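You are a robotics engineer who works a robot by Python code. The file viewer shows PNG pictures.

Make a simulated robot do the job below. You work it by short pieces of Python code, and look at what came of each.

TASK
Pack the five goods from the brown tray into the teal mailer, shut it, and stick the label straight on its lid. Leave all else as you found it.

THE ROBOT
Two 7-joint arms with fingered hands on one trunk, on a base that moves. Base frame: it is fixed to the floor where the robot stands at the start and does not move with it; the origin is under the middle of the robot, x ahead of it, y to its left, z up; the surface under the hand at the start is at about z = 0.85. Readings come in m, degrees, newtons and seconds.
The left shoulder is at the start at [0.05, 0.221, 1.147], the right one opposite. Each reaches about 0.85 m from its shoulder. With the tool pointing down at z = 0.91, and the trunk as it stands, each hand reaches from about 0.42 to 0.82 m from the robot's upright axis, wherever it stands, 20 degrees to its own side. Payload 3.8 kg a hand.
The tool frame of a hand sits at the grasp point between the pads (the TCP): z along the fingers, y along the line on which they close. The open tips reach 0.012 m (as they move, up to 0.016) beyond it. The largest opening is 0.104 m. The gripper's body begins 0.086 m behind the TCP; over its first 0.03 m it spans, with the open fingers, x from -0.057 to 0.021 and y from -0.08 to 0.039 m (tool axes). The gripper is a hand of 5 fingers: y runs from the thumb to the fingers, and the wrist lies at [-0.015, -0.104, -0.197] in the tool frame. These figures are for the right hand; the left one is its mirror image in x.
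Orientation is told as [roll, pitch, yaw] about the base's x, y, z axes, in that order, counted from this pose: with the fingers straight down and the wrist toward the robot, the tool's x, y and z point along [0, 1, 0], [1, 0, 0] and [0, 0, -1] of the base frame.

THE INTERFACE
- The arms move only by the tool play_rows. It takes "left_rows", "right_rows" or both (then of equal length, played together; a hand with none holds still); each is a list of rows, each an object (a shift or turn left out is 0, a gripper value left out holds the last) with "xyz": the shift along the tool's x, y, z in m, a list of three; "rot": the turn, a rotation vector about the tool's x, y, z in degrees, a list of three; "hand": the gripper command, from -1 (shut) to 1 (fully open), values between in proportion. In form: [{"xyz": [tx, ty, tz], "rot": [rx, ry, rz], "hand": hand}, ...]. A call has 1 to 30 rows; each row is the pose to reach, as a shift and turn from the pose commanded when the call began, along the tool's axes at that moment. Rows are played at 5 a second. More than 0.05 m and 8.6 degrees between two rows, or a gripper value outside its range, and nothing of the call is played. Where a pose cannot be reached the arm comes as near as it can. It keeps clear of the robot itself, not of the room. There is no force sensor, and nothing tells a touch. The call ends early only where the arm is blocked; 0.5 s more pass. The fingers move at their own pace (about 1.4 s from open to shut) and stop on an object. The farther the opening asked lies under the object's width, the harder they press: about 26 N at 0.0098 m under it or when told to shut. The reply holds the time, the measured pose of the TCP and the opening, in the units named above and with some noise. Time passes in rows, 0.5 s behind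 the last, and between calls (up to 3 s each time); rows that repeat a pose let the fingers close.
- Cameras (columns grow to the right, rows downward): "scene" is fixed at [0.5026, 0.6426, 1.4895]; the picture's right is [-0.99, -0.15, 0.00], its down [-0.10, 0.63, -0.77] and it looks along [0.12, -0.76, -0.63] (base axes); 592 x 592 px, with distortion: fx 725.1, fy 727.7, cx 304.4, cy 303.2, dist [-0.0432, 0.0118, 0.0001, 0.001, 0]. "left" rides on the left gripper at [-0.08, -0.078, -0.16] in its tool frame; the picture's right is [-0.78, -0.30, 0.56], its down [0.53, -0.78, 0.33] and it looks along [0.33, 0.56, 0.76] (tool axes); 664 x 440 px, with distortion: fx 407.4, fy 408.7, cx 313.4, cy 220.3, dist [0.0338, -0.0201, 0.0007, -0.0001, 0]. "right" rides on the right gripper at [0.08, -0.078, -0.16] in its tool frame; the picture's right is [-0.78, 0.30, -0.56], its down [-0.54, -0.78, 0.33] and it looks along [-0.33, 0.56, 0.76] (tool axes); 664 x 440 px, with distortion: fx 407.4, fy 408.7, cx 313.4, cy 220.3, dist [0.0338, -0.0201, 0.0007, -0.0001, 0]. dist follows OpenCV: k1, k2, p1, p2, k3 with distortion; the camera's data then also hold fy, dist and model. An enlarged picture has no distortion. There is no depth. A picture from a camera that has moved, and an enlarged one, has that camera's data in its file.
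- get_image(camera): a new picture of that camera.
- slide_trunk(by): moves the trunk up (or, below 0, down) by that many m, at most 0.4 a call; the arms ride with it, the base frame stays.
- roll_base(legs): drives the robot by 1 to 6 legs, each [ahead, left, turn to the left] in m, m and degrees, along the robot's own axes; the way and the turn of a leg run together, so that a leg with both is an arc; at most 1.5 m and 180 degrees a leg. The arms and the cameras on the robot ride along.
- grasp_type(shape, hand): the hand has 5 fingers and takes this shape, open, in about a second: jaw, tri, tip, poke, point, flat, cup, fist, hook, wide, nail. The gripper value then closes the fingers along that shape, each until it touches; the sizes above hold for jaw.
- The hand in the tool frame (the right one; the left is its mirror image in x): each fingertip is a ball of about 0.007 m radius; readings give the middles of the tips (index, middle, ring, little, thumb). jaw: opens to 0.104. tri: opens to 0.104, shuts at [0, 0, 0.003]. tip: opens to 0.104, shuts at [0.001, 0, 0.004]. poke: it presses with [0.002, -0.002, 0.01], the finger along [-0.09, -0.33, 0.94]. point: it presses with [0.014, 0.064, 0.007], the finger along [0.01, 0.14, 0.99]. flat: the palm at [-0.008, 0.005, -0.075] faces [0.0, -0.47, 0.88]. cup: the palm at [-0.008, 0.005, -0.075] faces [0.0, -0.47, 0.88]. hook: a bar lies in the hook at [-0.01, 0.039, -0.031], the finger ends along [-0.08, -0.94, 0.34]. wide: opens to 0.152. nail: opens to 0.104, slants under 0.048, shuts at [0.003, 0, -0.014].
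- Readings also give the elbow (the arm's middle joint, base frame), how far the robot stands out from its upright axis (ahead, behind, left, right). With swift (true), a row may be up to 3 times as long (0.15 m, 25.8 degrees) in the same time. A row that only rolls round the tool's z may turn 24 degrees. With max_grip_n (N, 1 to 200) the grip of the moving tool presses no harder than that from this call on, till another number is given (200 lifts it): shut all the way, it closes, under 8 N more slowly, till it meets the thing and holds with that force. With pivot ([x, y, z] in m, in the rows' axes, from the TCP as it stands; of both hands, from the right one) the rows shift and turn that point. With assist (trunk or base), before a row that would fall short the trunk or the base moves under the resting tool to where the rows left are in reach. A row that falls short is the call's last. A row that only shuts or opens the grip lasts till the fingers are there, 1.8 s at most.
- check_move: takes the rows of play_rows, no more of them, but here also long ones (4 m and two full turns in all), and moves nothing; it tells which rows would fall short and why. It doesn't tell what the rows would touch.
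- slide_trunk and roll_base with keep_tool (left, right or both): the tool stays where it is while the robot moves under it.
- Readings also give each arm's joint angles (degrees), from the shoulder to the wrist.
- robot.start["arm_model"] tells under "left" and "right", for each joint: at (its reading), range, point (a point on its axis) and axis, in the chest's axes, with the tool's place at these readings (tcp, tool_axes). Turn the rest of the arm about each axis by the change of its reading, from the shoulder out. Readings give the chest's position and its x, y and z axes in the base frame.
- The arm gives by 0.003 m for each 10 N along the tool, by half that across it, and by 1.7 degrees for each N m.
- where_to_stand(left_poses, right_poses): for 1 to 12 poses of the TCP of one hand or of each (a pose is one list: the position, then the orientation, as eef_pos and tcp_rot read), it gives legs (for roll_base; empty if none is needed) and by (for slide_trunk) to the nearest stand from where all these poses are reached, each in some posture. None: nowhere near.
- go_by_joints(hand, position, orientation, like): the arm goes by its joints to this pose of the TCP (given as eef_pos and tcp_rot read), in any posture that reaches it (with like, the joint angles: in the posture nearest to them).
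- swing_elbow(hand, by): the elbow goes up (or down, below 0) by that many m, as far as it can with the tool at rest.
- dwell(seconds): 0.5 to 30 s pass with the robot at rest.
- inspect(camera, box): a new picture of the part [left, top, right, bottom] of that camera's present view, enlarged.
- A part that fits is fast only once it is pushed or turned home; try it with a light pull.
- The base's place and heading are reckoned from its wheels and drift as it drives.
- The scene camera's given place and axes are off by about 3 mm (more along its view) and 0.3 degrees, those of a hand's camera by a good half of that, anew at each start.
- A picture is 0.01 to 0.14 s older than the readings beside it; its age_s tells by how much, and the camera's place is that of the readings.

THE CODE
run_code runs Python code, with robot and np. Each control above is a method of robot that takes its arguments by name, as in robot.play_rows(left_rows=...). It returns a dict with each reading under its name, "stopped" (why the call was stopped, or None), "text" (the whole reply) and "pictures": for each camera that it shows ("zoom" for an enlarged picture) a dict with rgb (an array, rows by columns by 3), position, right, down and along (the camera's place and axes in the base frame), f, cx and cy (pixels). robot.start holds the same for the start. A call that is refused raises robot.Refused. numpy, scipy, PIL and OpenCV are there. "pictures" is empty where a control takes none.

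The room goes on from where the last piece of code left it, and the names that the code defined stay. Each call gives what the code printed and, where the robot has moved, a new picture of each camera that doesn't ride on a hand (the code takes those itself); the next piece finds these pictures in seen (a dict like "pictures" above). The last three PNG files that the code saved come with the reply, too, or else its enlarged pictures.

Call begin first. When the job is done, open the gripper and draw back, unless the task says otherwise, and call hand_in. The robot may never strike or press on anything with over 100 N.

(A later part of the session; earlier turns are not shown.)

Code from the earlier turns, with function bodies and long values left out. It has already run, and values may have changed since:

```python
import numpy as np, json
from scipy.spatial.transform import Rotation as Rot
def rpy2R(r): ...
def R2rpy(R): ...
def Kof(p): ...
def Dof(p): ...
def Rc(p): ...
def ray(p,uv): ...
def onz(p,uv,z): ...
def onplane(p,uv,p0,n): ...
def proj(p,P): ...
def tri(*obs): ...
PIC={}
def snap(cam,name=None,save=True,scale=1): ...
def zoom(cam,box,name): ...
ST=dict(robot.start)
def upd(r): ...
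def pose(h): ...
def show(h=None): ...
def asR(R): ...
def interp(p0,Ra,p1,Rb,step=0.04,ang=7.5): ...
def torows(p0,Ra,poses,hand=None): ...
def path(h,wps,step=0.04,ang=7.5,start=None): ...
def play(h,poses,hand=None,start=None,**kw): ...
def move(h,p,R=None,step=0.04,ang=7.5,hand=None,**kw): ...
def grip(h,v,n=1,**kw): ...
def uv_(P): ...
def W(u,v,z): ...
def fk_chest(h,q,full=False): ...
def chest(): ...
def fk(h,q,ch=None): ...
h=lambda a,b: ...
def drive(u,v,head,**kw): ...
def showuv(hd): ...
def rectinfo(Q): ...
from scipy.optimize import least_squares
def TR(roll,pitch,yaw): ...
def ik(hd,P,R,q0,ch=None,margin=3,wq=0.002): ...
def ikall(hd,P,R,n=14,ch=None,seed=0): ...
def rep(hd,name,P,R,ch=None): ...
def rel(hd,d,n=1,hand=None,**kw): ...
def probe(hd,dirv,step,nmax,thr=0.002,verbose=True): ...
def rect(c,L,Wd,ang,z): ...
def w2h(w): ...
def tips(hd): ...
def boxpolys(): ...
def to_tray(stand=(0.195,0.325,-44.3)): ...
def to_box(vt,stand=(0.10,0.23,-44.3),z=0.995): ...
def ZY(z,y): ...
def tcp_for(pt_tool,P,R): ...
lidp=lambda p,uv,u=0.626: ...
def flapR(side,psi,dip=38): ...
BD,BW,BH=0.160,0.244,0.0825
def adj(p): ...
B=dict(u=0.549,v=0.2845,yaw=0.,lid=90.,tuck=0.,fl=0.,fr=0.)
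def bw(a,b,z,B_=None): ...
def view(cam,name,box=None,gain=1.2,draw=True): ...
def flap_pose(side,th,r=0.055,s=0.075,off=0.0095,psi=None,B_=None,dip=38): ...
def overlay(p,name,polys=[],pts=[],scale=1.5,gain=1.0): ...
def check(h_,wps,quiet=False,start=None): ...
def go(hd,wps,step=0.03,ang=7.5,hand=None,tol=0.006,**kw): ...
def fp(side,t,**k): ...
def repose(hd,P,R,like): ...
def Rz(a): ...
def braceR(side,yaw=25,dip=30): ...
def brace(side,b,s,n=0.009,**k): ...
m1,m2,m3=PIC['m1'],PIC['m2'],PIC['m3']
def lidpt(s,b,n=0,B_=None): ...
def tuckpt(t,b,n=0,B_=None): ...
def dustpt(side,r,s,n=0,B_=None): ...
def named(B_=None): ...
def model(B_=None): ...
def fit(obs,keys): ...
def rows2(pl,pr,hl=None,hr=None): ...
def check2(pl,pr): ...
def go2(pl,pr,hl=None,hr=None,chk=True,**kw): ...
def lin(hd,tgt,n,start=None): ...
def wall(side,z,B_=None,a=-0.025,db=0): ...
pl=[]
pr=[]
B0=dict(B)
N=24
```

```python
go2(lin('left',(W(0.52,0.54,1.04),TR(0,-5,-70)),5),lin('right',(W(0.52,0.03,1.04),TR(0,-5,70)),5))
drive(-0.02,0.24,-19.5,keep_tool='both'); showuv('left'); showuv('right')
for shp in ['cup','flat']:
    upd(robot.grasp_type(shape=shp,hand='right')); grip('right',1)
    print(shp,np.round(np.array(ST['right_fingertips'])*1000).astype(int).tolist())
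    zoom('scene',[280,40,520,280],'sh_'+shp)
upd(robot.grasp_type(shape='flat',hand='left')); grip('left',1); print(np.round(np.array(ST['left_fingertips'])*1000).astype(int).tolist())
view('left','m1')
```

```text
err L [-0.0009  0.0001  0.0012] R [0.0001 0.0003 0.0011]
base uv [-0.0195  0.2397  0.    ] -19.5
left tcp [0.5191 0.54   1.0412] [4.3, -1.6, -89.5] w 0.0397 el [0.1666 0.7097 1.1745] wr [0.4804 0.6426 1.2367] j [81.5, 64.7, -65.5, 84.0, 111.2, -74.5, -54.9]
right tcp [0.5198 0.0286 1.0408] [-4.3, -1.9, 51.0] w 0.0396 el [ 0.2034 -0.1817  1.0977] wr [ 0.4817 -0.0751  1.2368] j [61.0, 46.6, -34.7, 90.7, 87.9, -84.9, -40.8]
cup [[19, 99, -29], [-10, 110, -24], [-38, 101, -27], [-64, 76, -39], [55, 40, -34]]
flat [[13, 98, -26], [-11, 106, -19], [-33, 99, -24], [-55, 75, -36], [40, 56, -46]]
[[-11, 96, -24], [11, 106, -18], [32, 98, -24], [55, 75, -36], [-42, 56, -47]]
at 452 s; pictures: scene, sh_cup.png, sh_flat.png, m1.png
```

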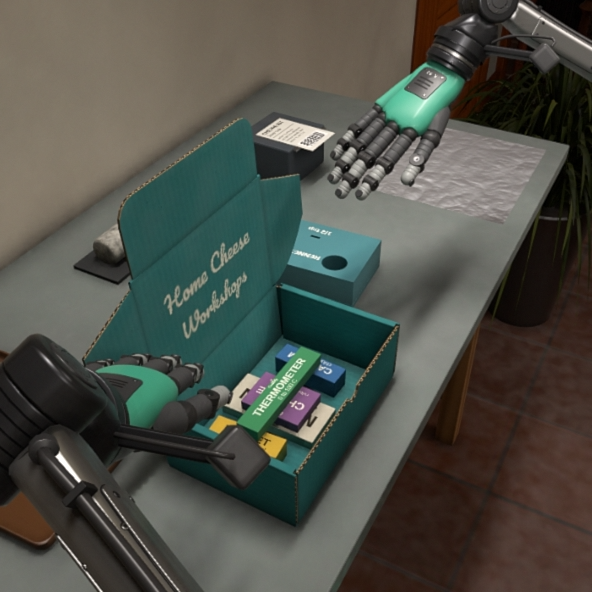

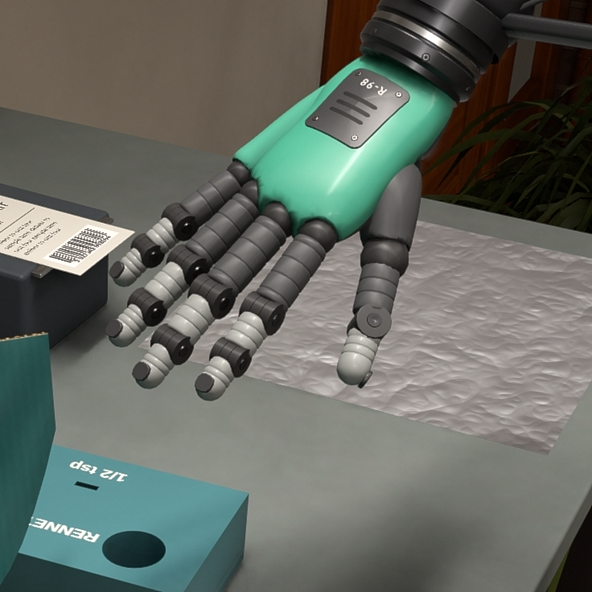

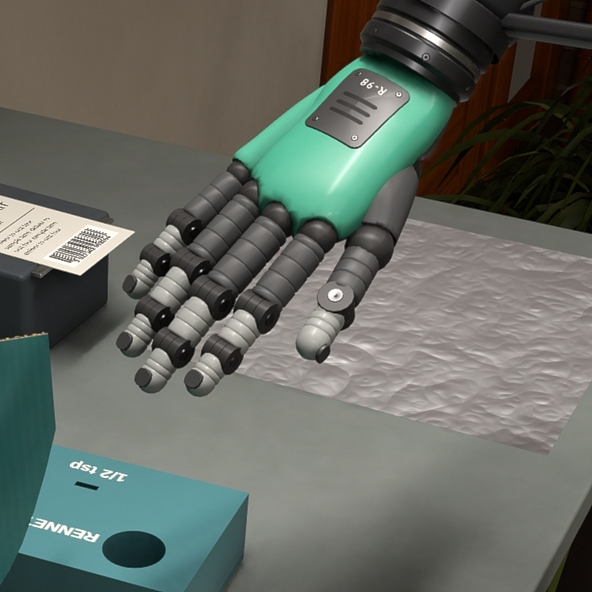

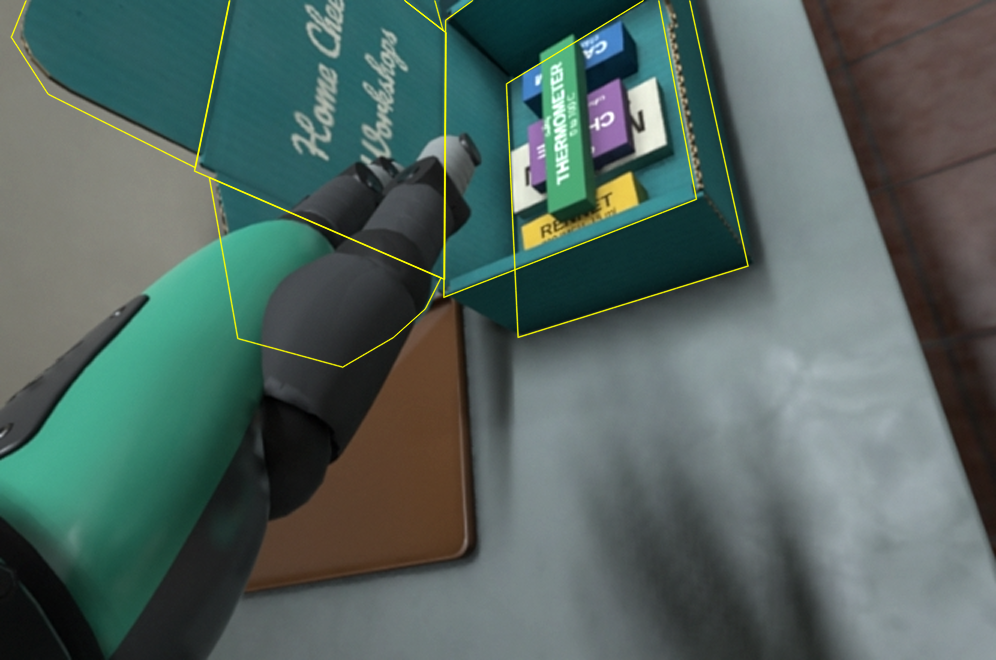

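```python
B.update(lid=98.5,fl=0,fr=5,tuck=0,u=0.548,v=0.284)
Ff=np.array([0,0.882,0.471]); Fn=np.array([0,-0.471,0.882])
def fpt(side,f,n,x=-0.011):
    "point of the flat hand in tool axes; x given for the right hand"
    return f*Ff+n*Fn+np.array([x if side<0 else -x,0,0])
def flatR(f,n):
    f=np.array(f,float);f/=np.linalg.norm(f);n=np.array(n,float);n-=f*(n@f);n/=np.linalg.norm(n)
    y=0.882*f-0.471*n; z=0.471*f+0.882*n; return np.array([np.cross(y,z),y,z]).T
def lidaxes(B_):
    o=lidpt(0,0,0,B_); return lidpt(1,0,0,B_)-o,lidpt(0,1,0,B_)-o,lidpt(0,0,1,B_)-o
def sq(side,th,lid=None,tau=20,dip=18,s=0.092,out=0,back=0,fE=0.054):
    B_=dict(B); B_['fl']=B_['fr']=th
    if lid is not None: B_['lid']=lid
    es,eb,en=lidaxes(B_); t=np.radians(tau); d=np.radians(dip)
    f=np.cos(d)*(-np.cos(t)*en-side*np.sin(t)*eb)-np.sin(d)*es; n=np.sin(t)*en-side*np.cos(t)*eb
    R=flatR(f,n); E=fpt(side,fE,-0.0635); T=fpt(side,0.0844,-0.0665)
    th0=61
    if th<=th0: P=dustpt(side,B['DL'],s,0,B_)-R@E
    else:
        B1=dict(B_); B1['fl']=B1['fr']=th0
        Tw=dustpt(side,B['DL'],s,0,B1)-R@E+R@T; o=dustpt(side,0,0,0,B1)
        r_=(Tw-o)@(dustpt(side,1,0,0,B1)-o); s_=(Tw-o)@es; n_=(Tw-o)@(dustpt(side,0,0,1,B1)-o)
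        n_=np.interp(th,[th0,80],[n_,-0.0085]); P=dustpt(side,r_,s_,n_,B_)-R@T
    return P+side*out*eb-back*en,R
pre=lambda sd:[sq(sd,0,out=0.05,back=-0.05),sq(sd,0,out=0.04,back=0.012),sq(sd,0,out=0.012,back=0.012)]
for hd,sd in (('left',1),('right',-1)):
    print(hd,check(hd,pre(sd)+[sq(sd,t) for t in range(0,131,10)]))
    for t in (0,90,130):
        P,R=sq(sd,t); q=rep(hd,str(t),P,R); print('   tip',uv_(P+R@fpt(sd,0.0844,-0.0665)))
```

```text
every row is in reach
left True
0              err 0.0001 q [ 72  66 -74  92 131 -29  49] el [0.15 0.72 1.15] wr [0.46 0.6  1.12]
   tip [0.6681 0.461  1.0095]
90             err 0.0001 q [ 80  75 -84 115 107 -17  78] el [0.12 0.73 1.17] wr [0.39 0.54 1.13]
   tip [0.5937 0.4015 1.0207]
130            err 0.0002 q [ 87  70 -93 115  93 -14  94] el [0.14 0.72 1.18] wr [0.39 0.51 1.13]
   tip [0.5992 0.3693 1.0198]
every row is in reach
right True
0              err 0.0000 q [ 43  42 -31  97  80 -45  78] el [ 0.17 -0.17  1.03] wr [ 0.46 -0.04  1.12]
   tip [0.6681 0.107  1.0095]
90             err 0.0001 q [ 36  44 -32 117  62 -44 100] el [ 0.15 -0.18  1.02] wr [0.39 0.02 1.13]
   tip [0.5937 0.1665 1.0207]
130            err 0.0001 q [ 38  38 -35 115  56 -46 103] el [ 0.16 -0.15  1.01] wr [0.39 0.06 1.13]
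   tip [0.5992 0.1987 1.0198]
at 452 s; pictures: scene
```

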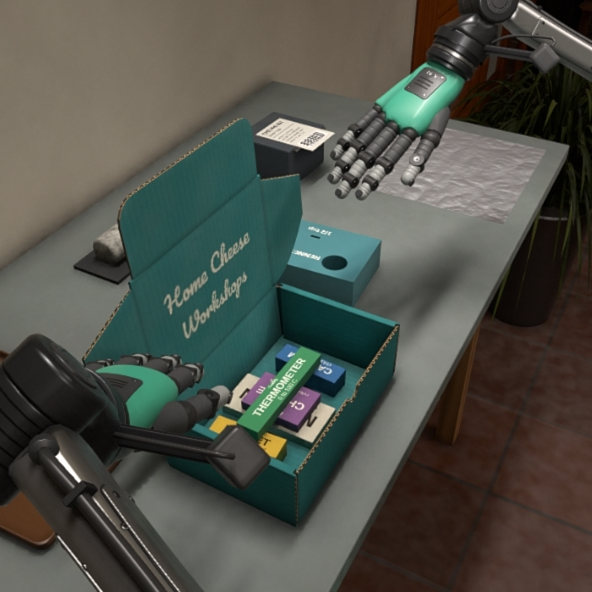

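```python
upd(robot.swing_elbow(hand='left',by=-0.11)); showuv('left')
for hd,sd in (('left',1),('right',-1)):
    ps=path(hd,pre(sd)[:1],0.03,7.5)
    for P,R in ps[::2]: print(hd,np.round(uv_(P+R@fpt(sd,0.0844,-0.0665)),3),np.round(uv_(P+R@fpt(sd,0.049,-0.067,-0.055)),3))
go2(lin('left',pre(1)[0],14),lin('right',pre(-1)[0],14)); showuv('left'); showuv('right')
go2(lin('left',pre(1)[1],3),lin('right',pre(-1)[1],3))
go2(lin('left',pre(1)[2],3),lin('right',pre(-1)[2],3)); showuv('left'); showuv('right')
view('left','m1'); view('right','m2')
```

```text
left tcp [0.5182 0.5393 1.0397] [4.4, -1.9, -89.5] w 0.0 el [0.1976 0.6512 1.0677] wr [0.4811 0.6431 1.2356] j [52.0, 42.8, -12.7, 83.9, 80.2, -98.9, -52.5]
left [0.573 0.446 1.068] [0.6   0.494 1.082]
left [0.592 0.452 1.074] [0.611 0.505 1.078]
left [0.608 0.462 1.076] [0.619 0.517 1.07 ]
left [0.621 0.473 1.073] [0.621 0.527 1.059]
left [0.63  0.484 1.067] [0.619 0.535 1.046]
left [0.634 0.495 1.057] [0.612 0.54  1.032]
left [0.633 0.503 1.045] [0.601 0.541 1.017]
left [0.628 0.509 1.031] [0.587 0.537 1.004]
left [0.619 0.511 1.017] [0.57  0.528 0.993]
right [0.574 0.122 1.068] [0.601 0.075 1.082]
right [0.593 0.116 1.074] [0.613 0.063 1.078]
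right [0.609 0.107 1.076] [0.62  0.052 1.07 ]
right [0.622 0.096 1.074] [0.623 0.041 1.059]
right [0.631 0.084 1.067] [0.62  0.033 1.046]
right [0.635 0.074 1.057] [0.613 0.028 1.032]
right [0.634 0.065 1.045] [0.602 0.027 1.017]
right [0.628 0.059 1.031] [0.587 0.031 1.004]
right [0.619 0.057 1.017] [0.57  0.04  0.993]
Traceback (most recent call last):
  File "code78", line 6, in <module>
    go2(lin('left',pre(1)[0],14),lin('right',pre(-1)[0],14)); showuv('left'); showuv('right')
    ~~~^^^^^^^^^^^^^^^^^^^^^^^^^^^^^^^^^^^^^^^^^^^^^^^^^^^^^
  File "code74", line 16, in go2
    r=upd(robot.play_rows(left_rows=torows(*sl,pl[i:i+30],hl),right_rows=torows(*sr,pr[i:i+30],hr),**kw))
          ~~~~~~~~~~~~~~~^^^^^^^^^^^^^^^^^^^^^^^^^^^^^^^^^^^^^^^^^^^^^^^^^^^^^^^^^^^^^^^^^^^^^^^^^^^^^^^
Refused: row 1 steps farther than a row can; nothing moved
at 454 s; pictures: scene
```

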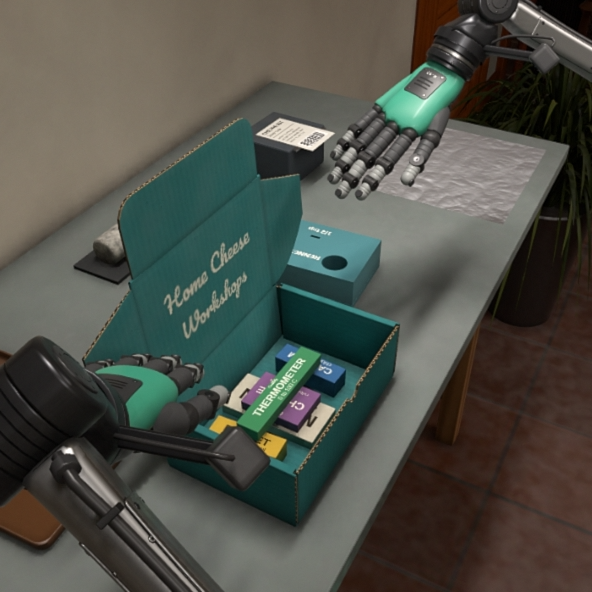

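```python
def linp(hd,tgt,pt=(0,0,0),n=None,start=None,step=0.025,ang=7.0):
    p0,Ra=start or pose(hd); p1,Rb=tgt[0],asR(tgt[1]); pt=np.array(pt,float); rv=Rot.from_matrix(Ra.T@Rb).as_rotvec()
    a,b=p0+Ra@pt,p1+Rb@pt
    if n is None: n=max(1,int(np.ceil(max(np.linalg.norm(b-a)/step,np.linalg.norm(p1-p0)/step,np.degrees(np.linalg.norm(rv))/ang))))
    out=[]
    for i in range(1,n+1):
        R=Ra@Rot.from_rotvec(rv*i/n).as_matrix(); out.append((a+(b-a)*i/n-R@pt,R))
    return out
def both(tl,tr,ptl=(0,0,0),ptr=(0,0,0),step=0.025,ang=7.0,**kw):
    n=max(len(linp('left',tl,ptl,step=step,ang=ang)),len(linp('right',tr,ptr,step=step,ang=ang)))
    return go2(linp('left',tl,ptl,n),linp('right',tr,ptr,n),**kw)
TL_,TR_=fpt(1,0.0844,-0.0665),fpt(-1,0.0844,-0.0665)
both(sq(1,0,out=0.05,back=-0.07),sq(-1,0,out=0.05,back=-0.07),TL_,TR_); showuv('left'); showuv('right')
both(pre(1)[1],pre(-1)[1],step=0.02)
both(pre(1)[2],pre(-1)[2],step=0.01); showuv('left'); showuv('right')
view('left','m1'); view('right','m2')
```

```text
err L [ 0.0012 -0.0004  0.0017] R [-0.0003  0.0012  0.0011]
left tcp [0.5116 0.4745 1.0718] [-79.6, 24.4, -9.6] w 0.0 el [0.1053 0.6281 0.9686] wr [0.3918 0.6534 1.1352] j [20.0, 33.4, 12.4, 104.5, 81.9, -73.8, 62.4]
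right tcp [0.5101 0.0944 1.0712] [79.7, 23.9, -29.4] w 0.0002 el [ 0.1018 -0.2272  1.0661] wr [ 0.3905 -0.0853  1.1333] j [29.1, 59.7, -22.6, 112.3, 90.6, -39.6, 77.9]
err L [-0.0007  0.0004 -0.0013] R [-0.0002  0.0002 -0.0017]
err L [ 0.0013  0.0003 -0.0002] R [ 0.0004 -0.0001  0.0003]
left tcp [0.5928 0.4371 1.0577] [-80.0, 24.1, -9.4] w 0.0 el [0.1694 0.5963 0.9865] wr [0.4719 0.6146 1.1186] j [34.8, 28.0, 0.2, 88.2, 76.0, -68.6, 58.9]
right tcp [0.5918 0.1311 1.0582] [79.8, 24.7, -29.2] w 0.0002 el [ 0.1787 -0.167   1.0429] wr [ 0.474  -0.0498  1.12  ] j [44.9, 42.5, -32.0, 93.1, 84.1, -45.2, 74.4]
at 461 s; pictures: scene, m1.png, m2.png
```

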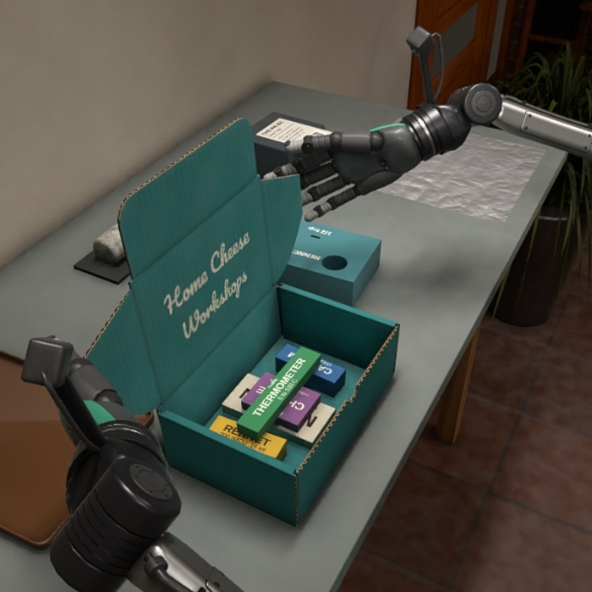

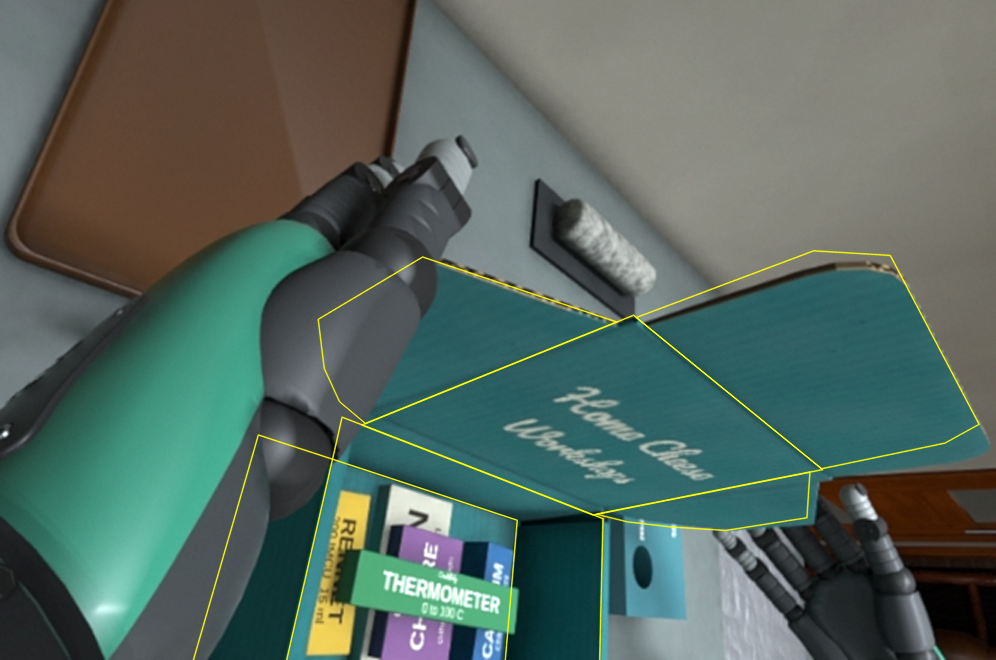

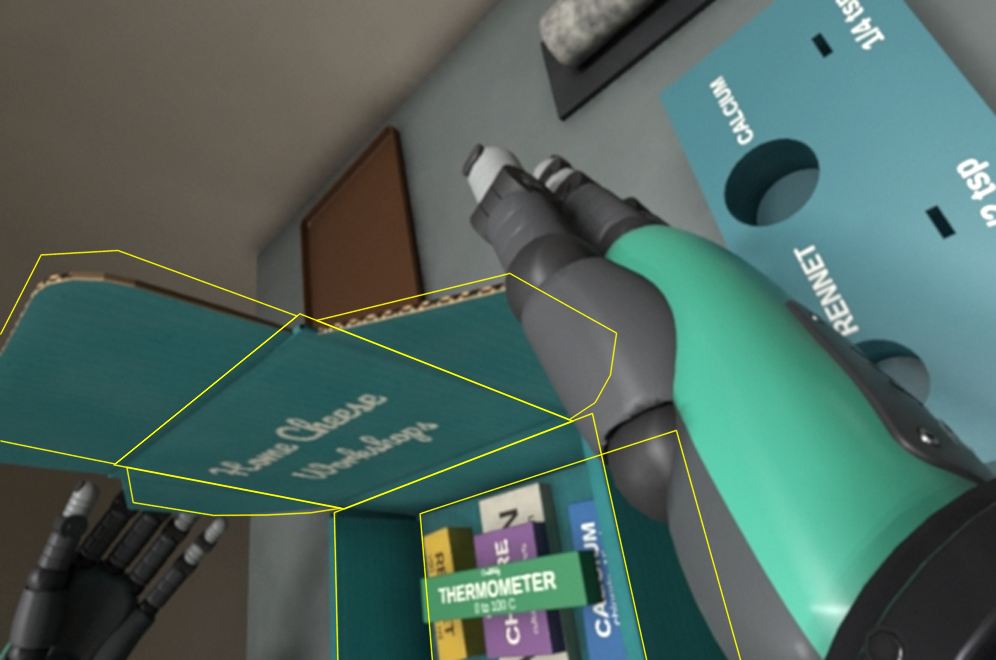

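```python
ths=[0,4,8,12,16,20,24,28,32,36,40]
pl=[sq(1,0,out=0.007,back=0.007),sq(1,0,out=0.003,back=0.003)]+[sq(1,t,out=max(0,0.001*(1-t/20))) for t in ths]
pr=[sq(-1,0,out=0.007,back=0.007),sq(-1,0,out=0.003,back=0.003)]+[sq(-1,t,out=max(0,0.001*(1-t/20))) for t in ths]
go2(pl,pr); print(np.round(np.array(ST['left_fingertips'])*1000).astype(int).tolist(),np.round(np.array(ST['right_fingertips'])*1000).astype(int).tolist())
B.update(fl=40,fr=40)
view('left','m1'); view('right','m2')
```

```text
err L [-0.0014  0.0014  0.0012] R [ 0.0008 -0.0017 -0.    ]
[[-12, 97, -24], [10, 106, -20], [32, 95, -22], [55, 75, -36], [-40, 57, -47]] [[14, 97, -28], [-11, 106, -19], [-33, 99, -25], [-55, 75, -36], [40, 56, -46]]
at 464 s; pictures: scene, m1.png, m2.png
```

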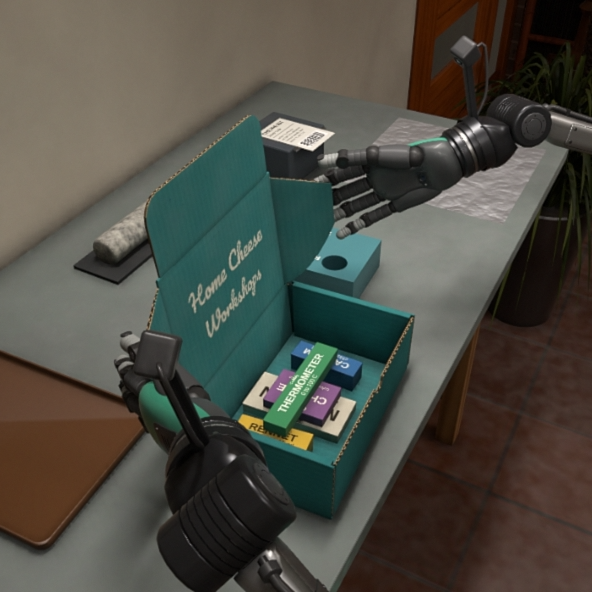

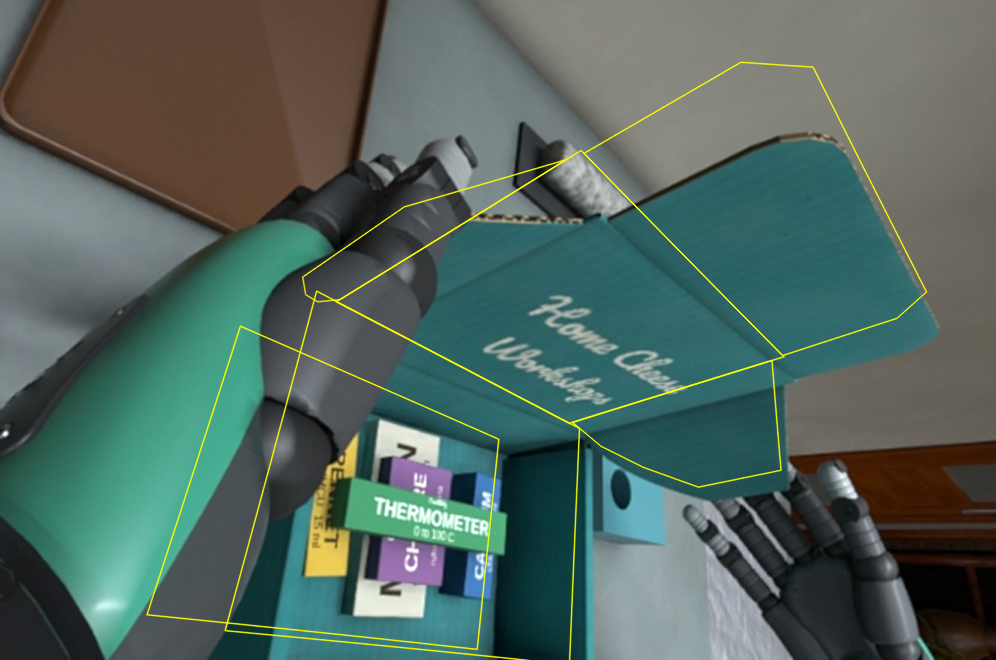

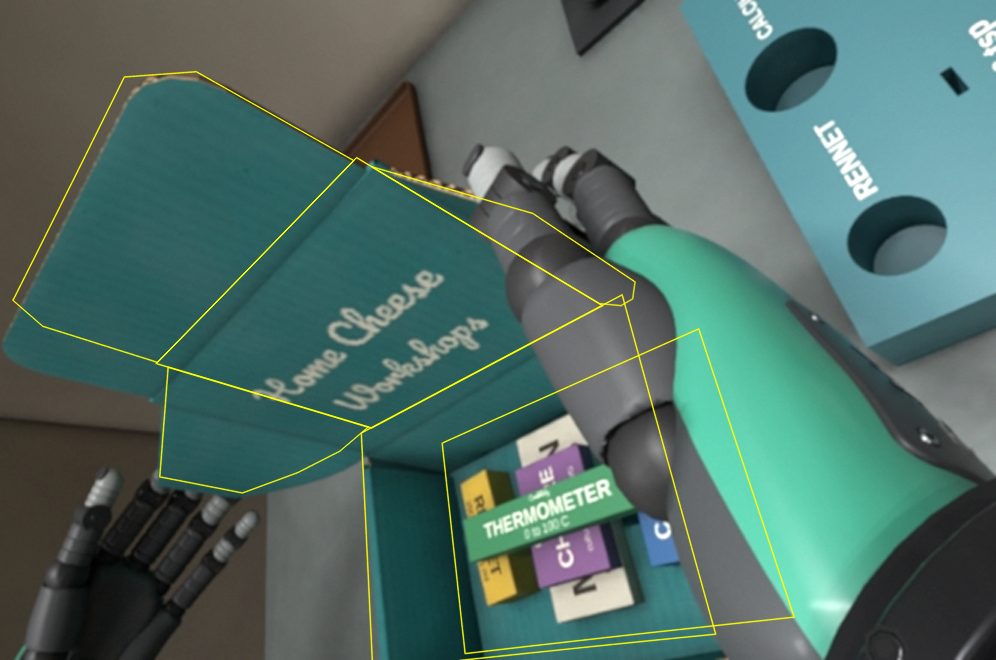

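```python
m1,m2=PIC['m1'],PIC['m2']; sc=seen['scene']
fit([(sc,'FLb',(331,519)),(sc,'FLt',(333,469)),(sc,'FRt',(413,316)),(sc,'BRt',(295,282)),(sc,'lidR',(270,175)),(sc,'lidL',(156,281)),(sc,'d1R',(331,183)),(sc,'d2R',(333,224)),(sc,'t1L',(145,214)),
(m1,'lidL',h(604,215)),(m1,'lidR',h(795,380)),(m1,'BRt',h(592,447)),(m1,'d1R',h(786,488)),(m2,'lidR',h(371,162)),(m2,'lidL',h(150,400)),(m2,'d1L',h(162,482)),(m2,'BLt',h(364,462))],['u','v','yaw','lid','fl','fr'])
overlay(m1,'m1',model()); overlay(m2,'m2',model())
```

```text
{'u': 0.53, 'v': 0.2666, 'yaw': 3.3533, 'lid': 97.9379, 'fl': 16.5481, 'fr': 39.7126, 'tuck': 0} res mm [0.5 0.5 1.3 3.9 3.1 2.2 2.5 3.4 6.7 4.5 2.4 3.6 1.9 2.3 3.5 1.4 6. ]
at 464 s; pictures: m1.png, m2.png
```

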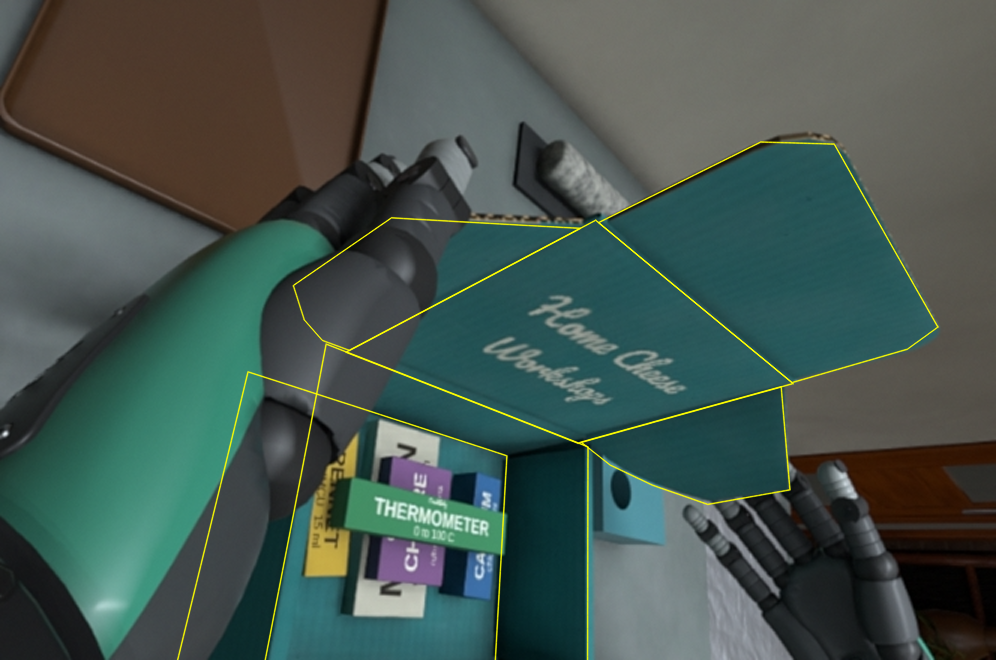

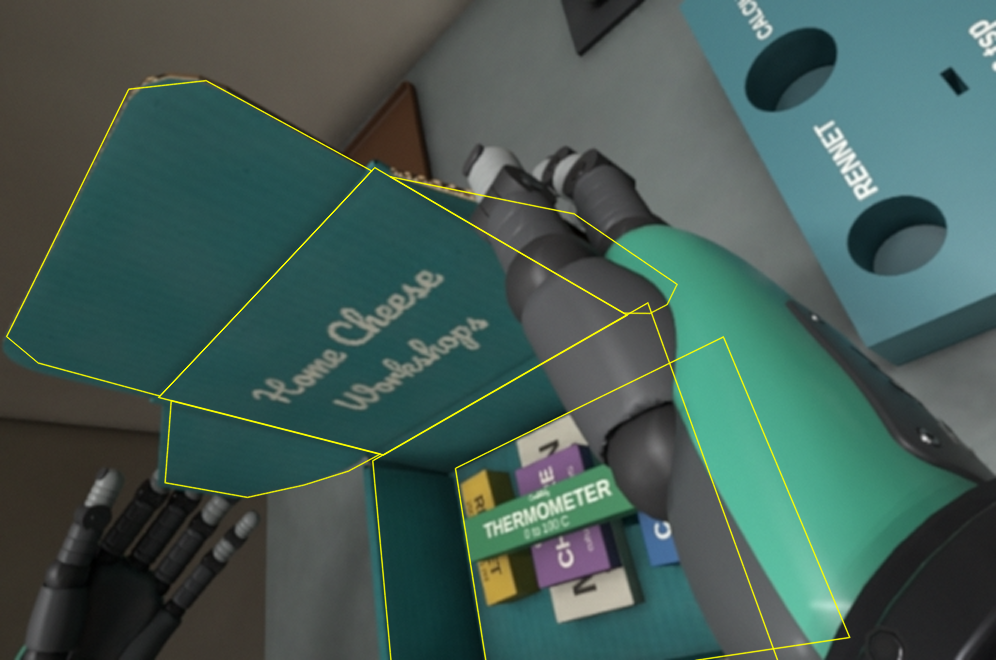

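```python
def inhand(hd,P):
    p,R=pose(hd); t=R.T@(P-p); return np.round([t@Ff,t@Fn,t[0]*(1 if hd=='right' else -1)],4)
for s in (0.07,0.092,0.12): print(s,'L',inhand('left',dustpt(1,B['DL'],s)),'R',inhand('right',dustpt(-1,B['DL'],s)))
P,R=sq(-1,B['fr']); print(uv_(P-pose('right')[0]))
```

```text
0.07 L [ 0.0625 -0.0622 -0.0372] R [ 0.0494 -0.0723 -0.0372]
0.092 L [ 0.0554 -0.0624 -0.0164] R [ 0.0424 -0.0721 -0.0164]
0.12 L [ 0.0465 -0.0626  0.0101] R [ 0.0335 -0.0717  0.0102]
[-0.0126 -0.0167 -0.001 ]
at 464 s; pictures: none, as the robot has not moved
```

```python
B.update(v=0.271,u=0.531)
P,R=sq(-1,47,fE=0.045); d0=pose('right')[0]-P; print(uv_(d0))
ths=np.arange(51,88,4)
ps=[]
for t in ths:
    P,R=sq(-1,t,fE=0.047); ps.append((P+d0*max(0,1-(t-47)/25),R))
go('right',ps,step=0.01,tol=0.008); showuv('right')
B.update(fr=87)
view('left','m1'); view('right','m2')
```

```text
[0.0115 0.0028 0.0039]
right tcp [0.4995 0.1829 1.0677] [79.7, 23.3, -26.2] w 0.0961 el [ 0.1334 -0.1946  1.0405] wr [ 0.3884 -0.002   1.1259] j [36.1, 50.1, -32.8, 115.8, 73.0, -40.5, 91.2]
at 466 s; pictures: scene, m1.png, m2.png
```

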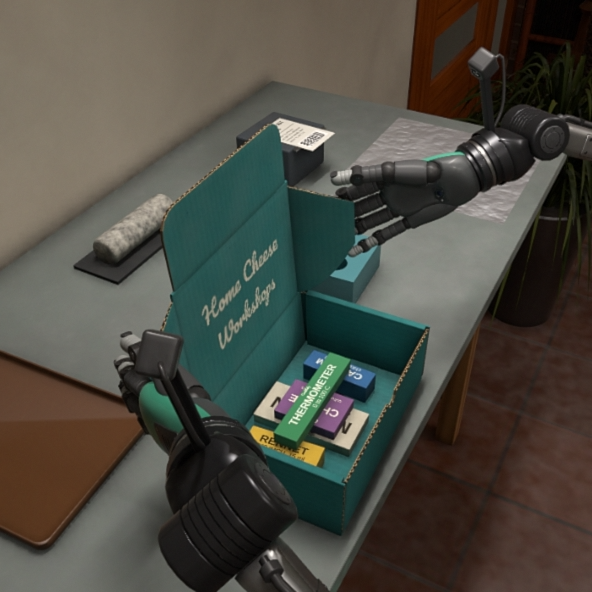

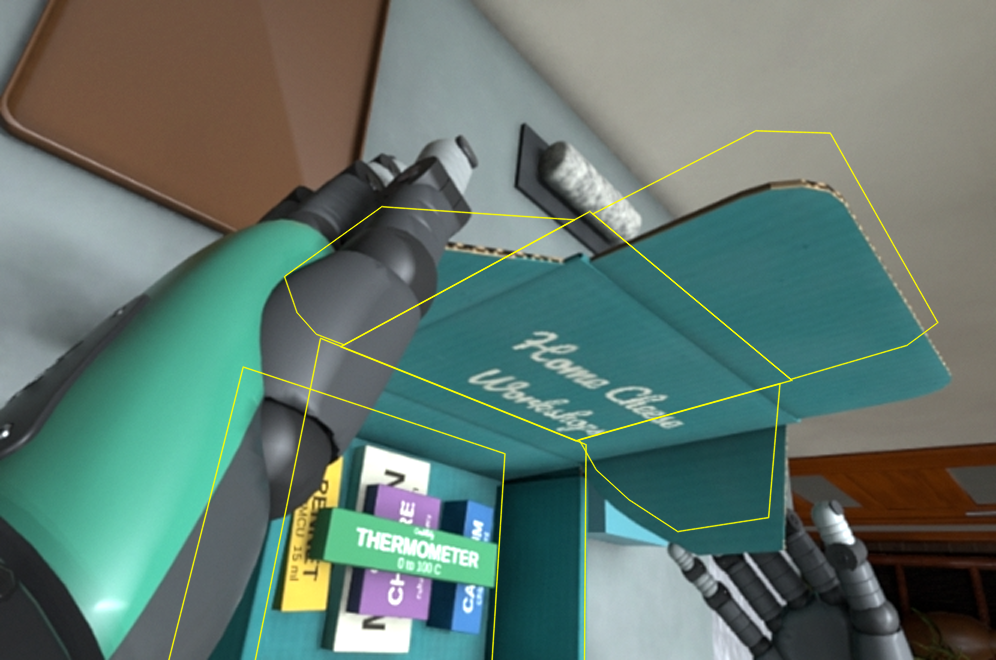

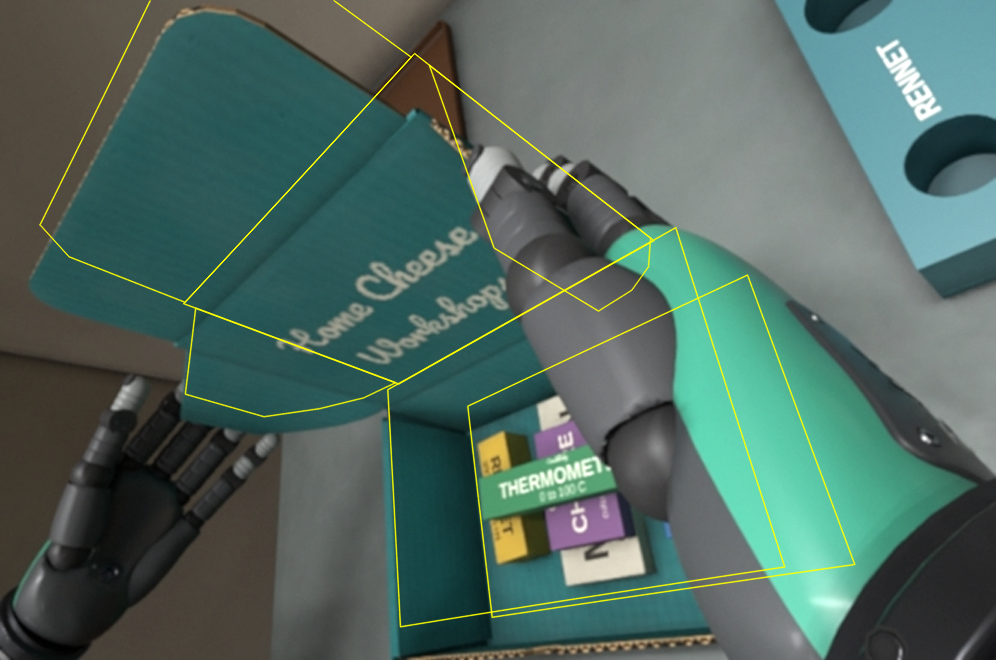

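```python
m1,m2=PIC['m1'],PIC['m2']; sc=seen['scene']
fit([(sc,'FLb',(341,535)),(sc,'FLt',(344,485)),(sc,'FRt',(429,328)),(sc,'BRt',(309,291)),(sc,'lidR',(286,180)),(sc,'lidL',(171,295)),(sc,'d1R',(352,202)),(sc,'d2R',(355,243)),(sc,'t1L',(162,225)),
(m1,'lidL',h(585,256)),(m1,'lidR',h(801,419)),(m1,'BRt',h(590,470)),(m1,'d1R',h(783,551)),(m2,'lidR',h(416,111)),(m2,'lidL',h(175,344)),(m2,'d1L',h(181,420)),(m2,'BLt',h(383,417))],['u','v','yaw','lid','fl','fr'])
for s in (0.07,0.092,0.12): print(s,'L',inhand('left',dustpt(1,B['DL'],s)),'R',inhand('right',dustpt(-1,B['DL'],s)))
print(np.round(np.array(ST['left_fingertips'])*1000).astype(int).tolist(),np.round(np.array(ST['right_fingertips'])*1000).astype(int).tolist())
overlay(m1,'m1',model()); overlay(m2,'m2',model()); overlay(adj(sc),'m3',model())
```

```text
{'u': 0.5099, 'v': 0.275, 'yaw': 2.3643, 'lid': 96.7563, 'fl': 13.9638, 'fr': 60.973, 'tuck': 0} res mm [1.5 1.6 0.8 5.3 0.6 1.1 3.5 3.2 5.8 1.6 2.5 6.3 1.3 1.4 2.1 0.6 2.5]
0.07 L [ 0.0479 -0.0647 -0.045 ] R [ 0.0382 -0.0659 -0.0437]
0.092 L [ 0.0405 -0.0647 -0.0243] R [ 0.031  -0.0659 -0.0229]
0.12 L [ 0.031  -0.0646  0.0021] R [ 0.0219 -0.0659  0.0036]
[[-12, 97, -24], [10, 106, -20], [32, 97, -24], [55, 75, -36], [-40, 57, -47]] [[12, 96, -25], [-12, 108, -20], [-32, 99, -24], [-55, 76, -36], [40, 56, -46]]
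at 466 s; pictures: m1.png, m2.png, m3.png
```

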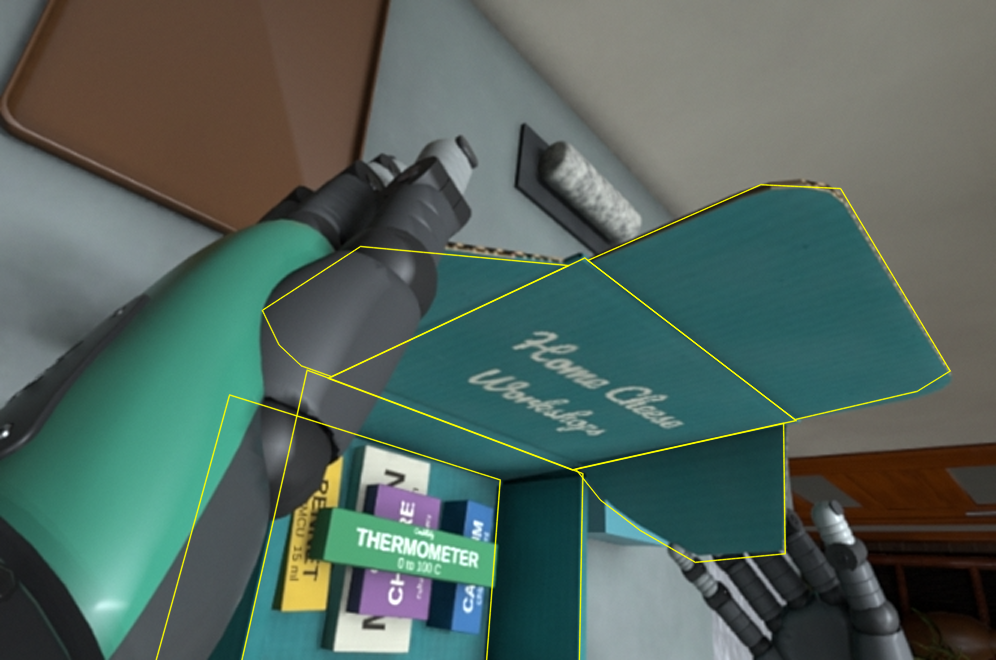

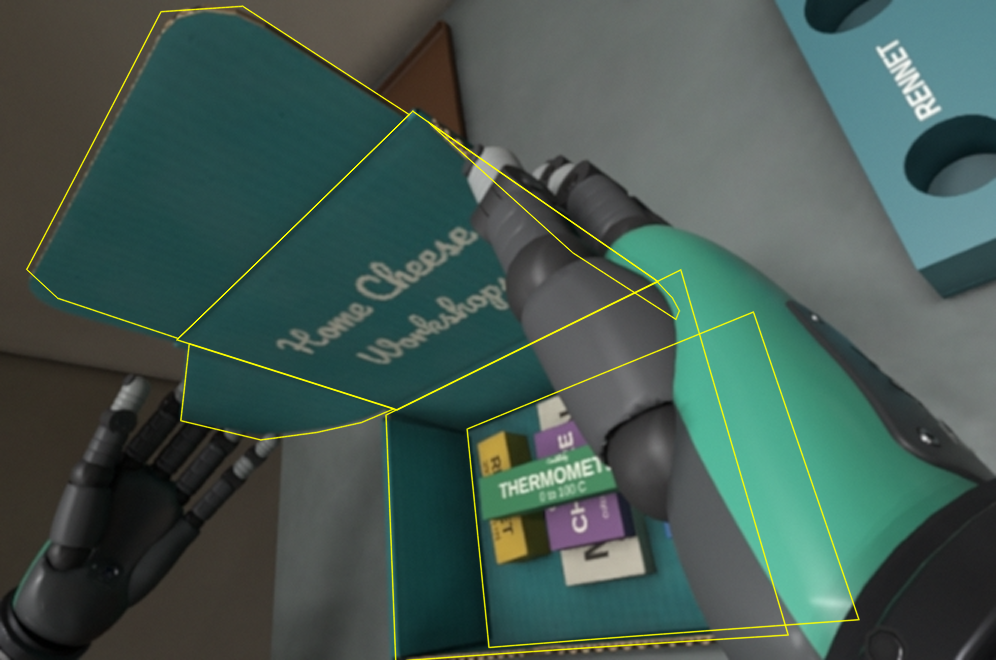

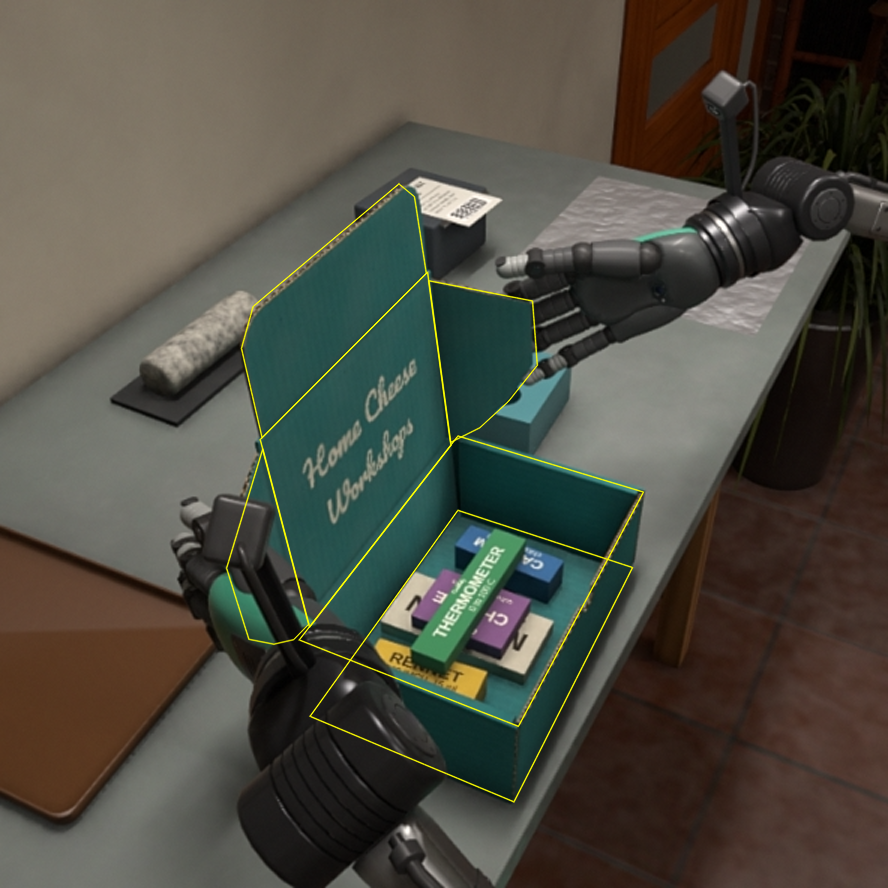

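```python
def plateR(side,tau,dip=18,B_=None):
    B_=B_ or B; es,eb,en=lidaxes(B_); t=np.radians(tau); d=np.radians(dip)
    f=np.cos(d)*(-np.cos(t)*en-side*np.sin(t)*eb)-np.sin(d)*es; n=np.sin(t)*en-side*np.cos(t)*eb
    return flatR(f,n)
def about(hd,P,Rn):
    p,R=pose(hd); t=R.T@(P-p); return (P-Rn@t,Rn),t
eL=dustpt(1,B['DL'],0.092); eR=dustpt(-1,B['DL'],0.092)
tl,ptl=about('left',eL,plateR(1,0)); tr,ptr=about('right',eR,plateR(-1,-2))
tl=(tl[0]+W(0.008,0,0),tl[1]); tr=(tr[0]+W(0.008,0,0),tr[1])
both(tl,tr,ptl,ptr,step=0.008,ang=2.5); showuv('left'); showuv('right')
print('tips',uv_(tips('right')[1]),uv_(tips('left')[1]),'crease R',uv_(dustpt(-1,0,0.085)))
view('left','m1'); view('right','m2')
```

```text
err L [ 0.0009 -0.0022 -0.0012] R [-0.0029  0.004  -0.0009]
left tcp [0.5601 0.3918 1.0633] [-78.0, 21.6, 12.5] w 0.0 el [0.1127 0.5719 0.9433] wr [0.3817 0.5112 1.1263] j [20.0, 23.0, -2.4, 117.1, 39.7, -60.9, 92.4]
right tcp [0.5276 0.2007 1.0637] [77.9, 21.8, -48.8] w 0.0001 el [ 0.1469 -0.1456  0.9945] wr [0.3561 0.0709 1.1264] j [32.9, 37.4, -33.4, 122.3, 26.2, -53.8, 126.2]
tips [0.6011 0.135  1.0183] [0.6302 0.4614 1.0187] crease R [0.6043 0.1698 1.0164]
at 469 s; pictures: scene, m1.png, m2.png
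```

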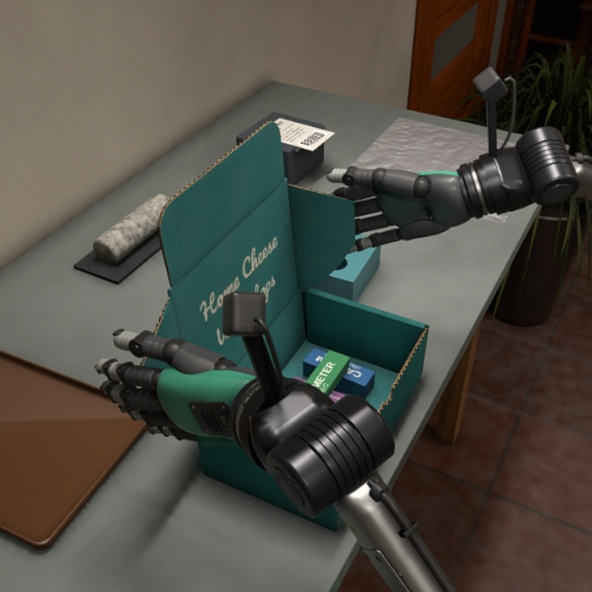

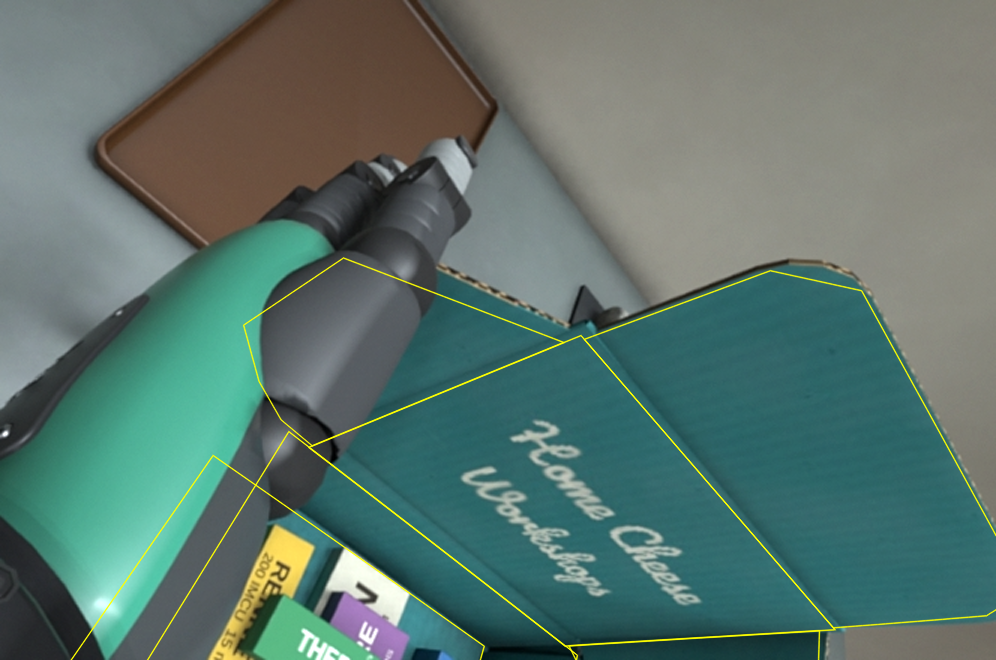

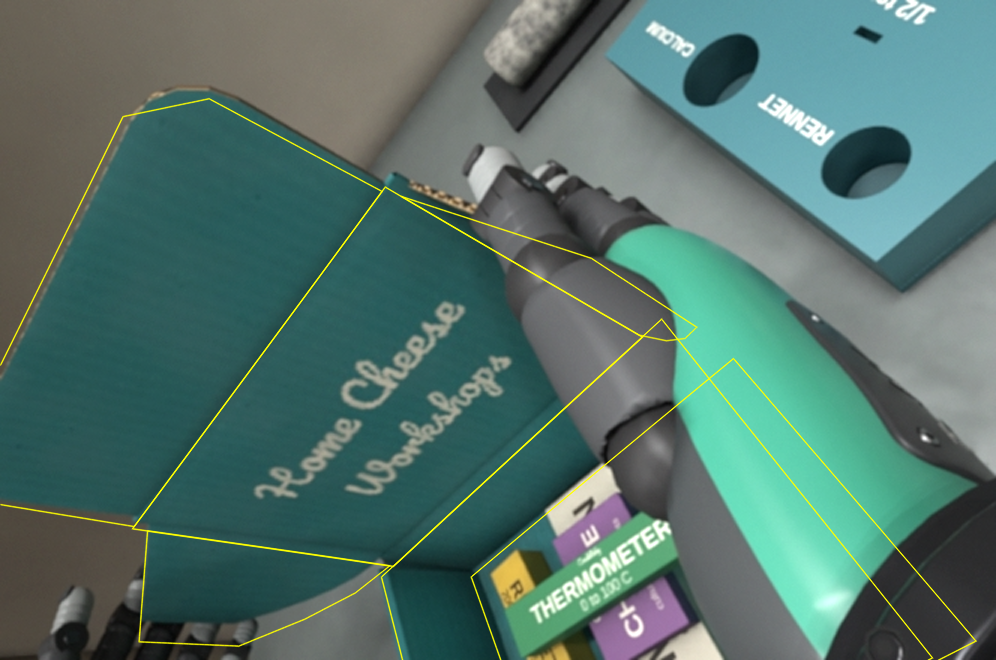

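```python
m1,m2=PIC['m1'],PIC['m2']; m3=view('scene','m3',[90,110,440,540],draw=False)
sc=seen['scene']
fit([(sc,'FLb',(336,531)),(sc,'FRt',(429,327)),(sc,'BRt',(309,289)),(sc,'lidR',(286,178)),(sc,'lidL',(167,291)),(sc,'d1R',(353,200)),(sc,'d2R',(355,242)),(sc,'t1L',(159,222)),
(m1,'lidL',h(587,321)),(m1,'lidR',h(846,630)),(m2,'lidR',h(394,173)),(m2,'lidL',h(138,519)),(m2,'d1L',h(139,621)),(m2,'BLt',h(378,569))],['u','v','yaw','lid','fl','fr'])
overlay(adj(m3),'m3',model())
```

```text
{'u': 0.5126, 'v': 0.2735, 'yaw': 1.2241, 'lid': 97.318, 'fl': 12.1445, 'fr': 61.7466, 'tuck': 0} res mm [1.9 1.  4.  0.8 1.4 2.  3.6 5.4 1.3 3.3 0.8 2.9 1.  2.8]
at 469 s; pictures: m3.png
```

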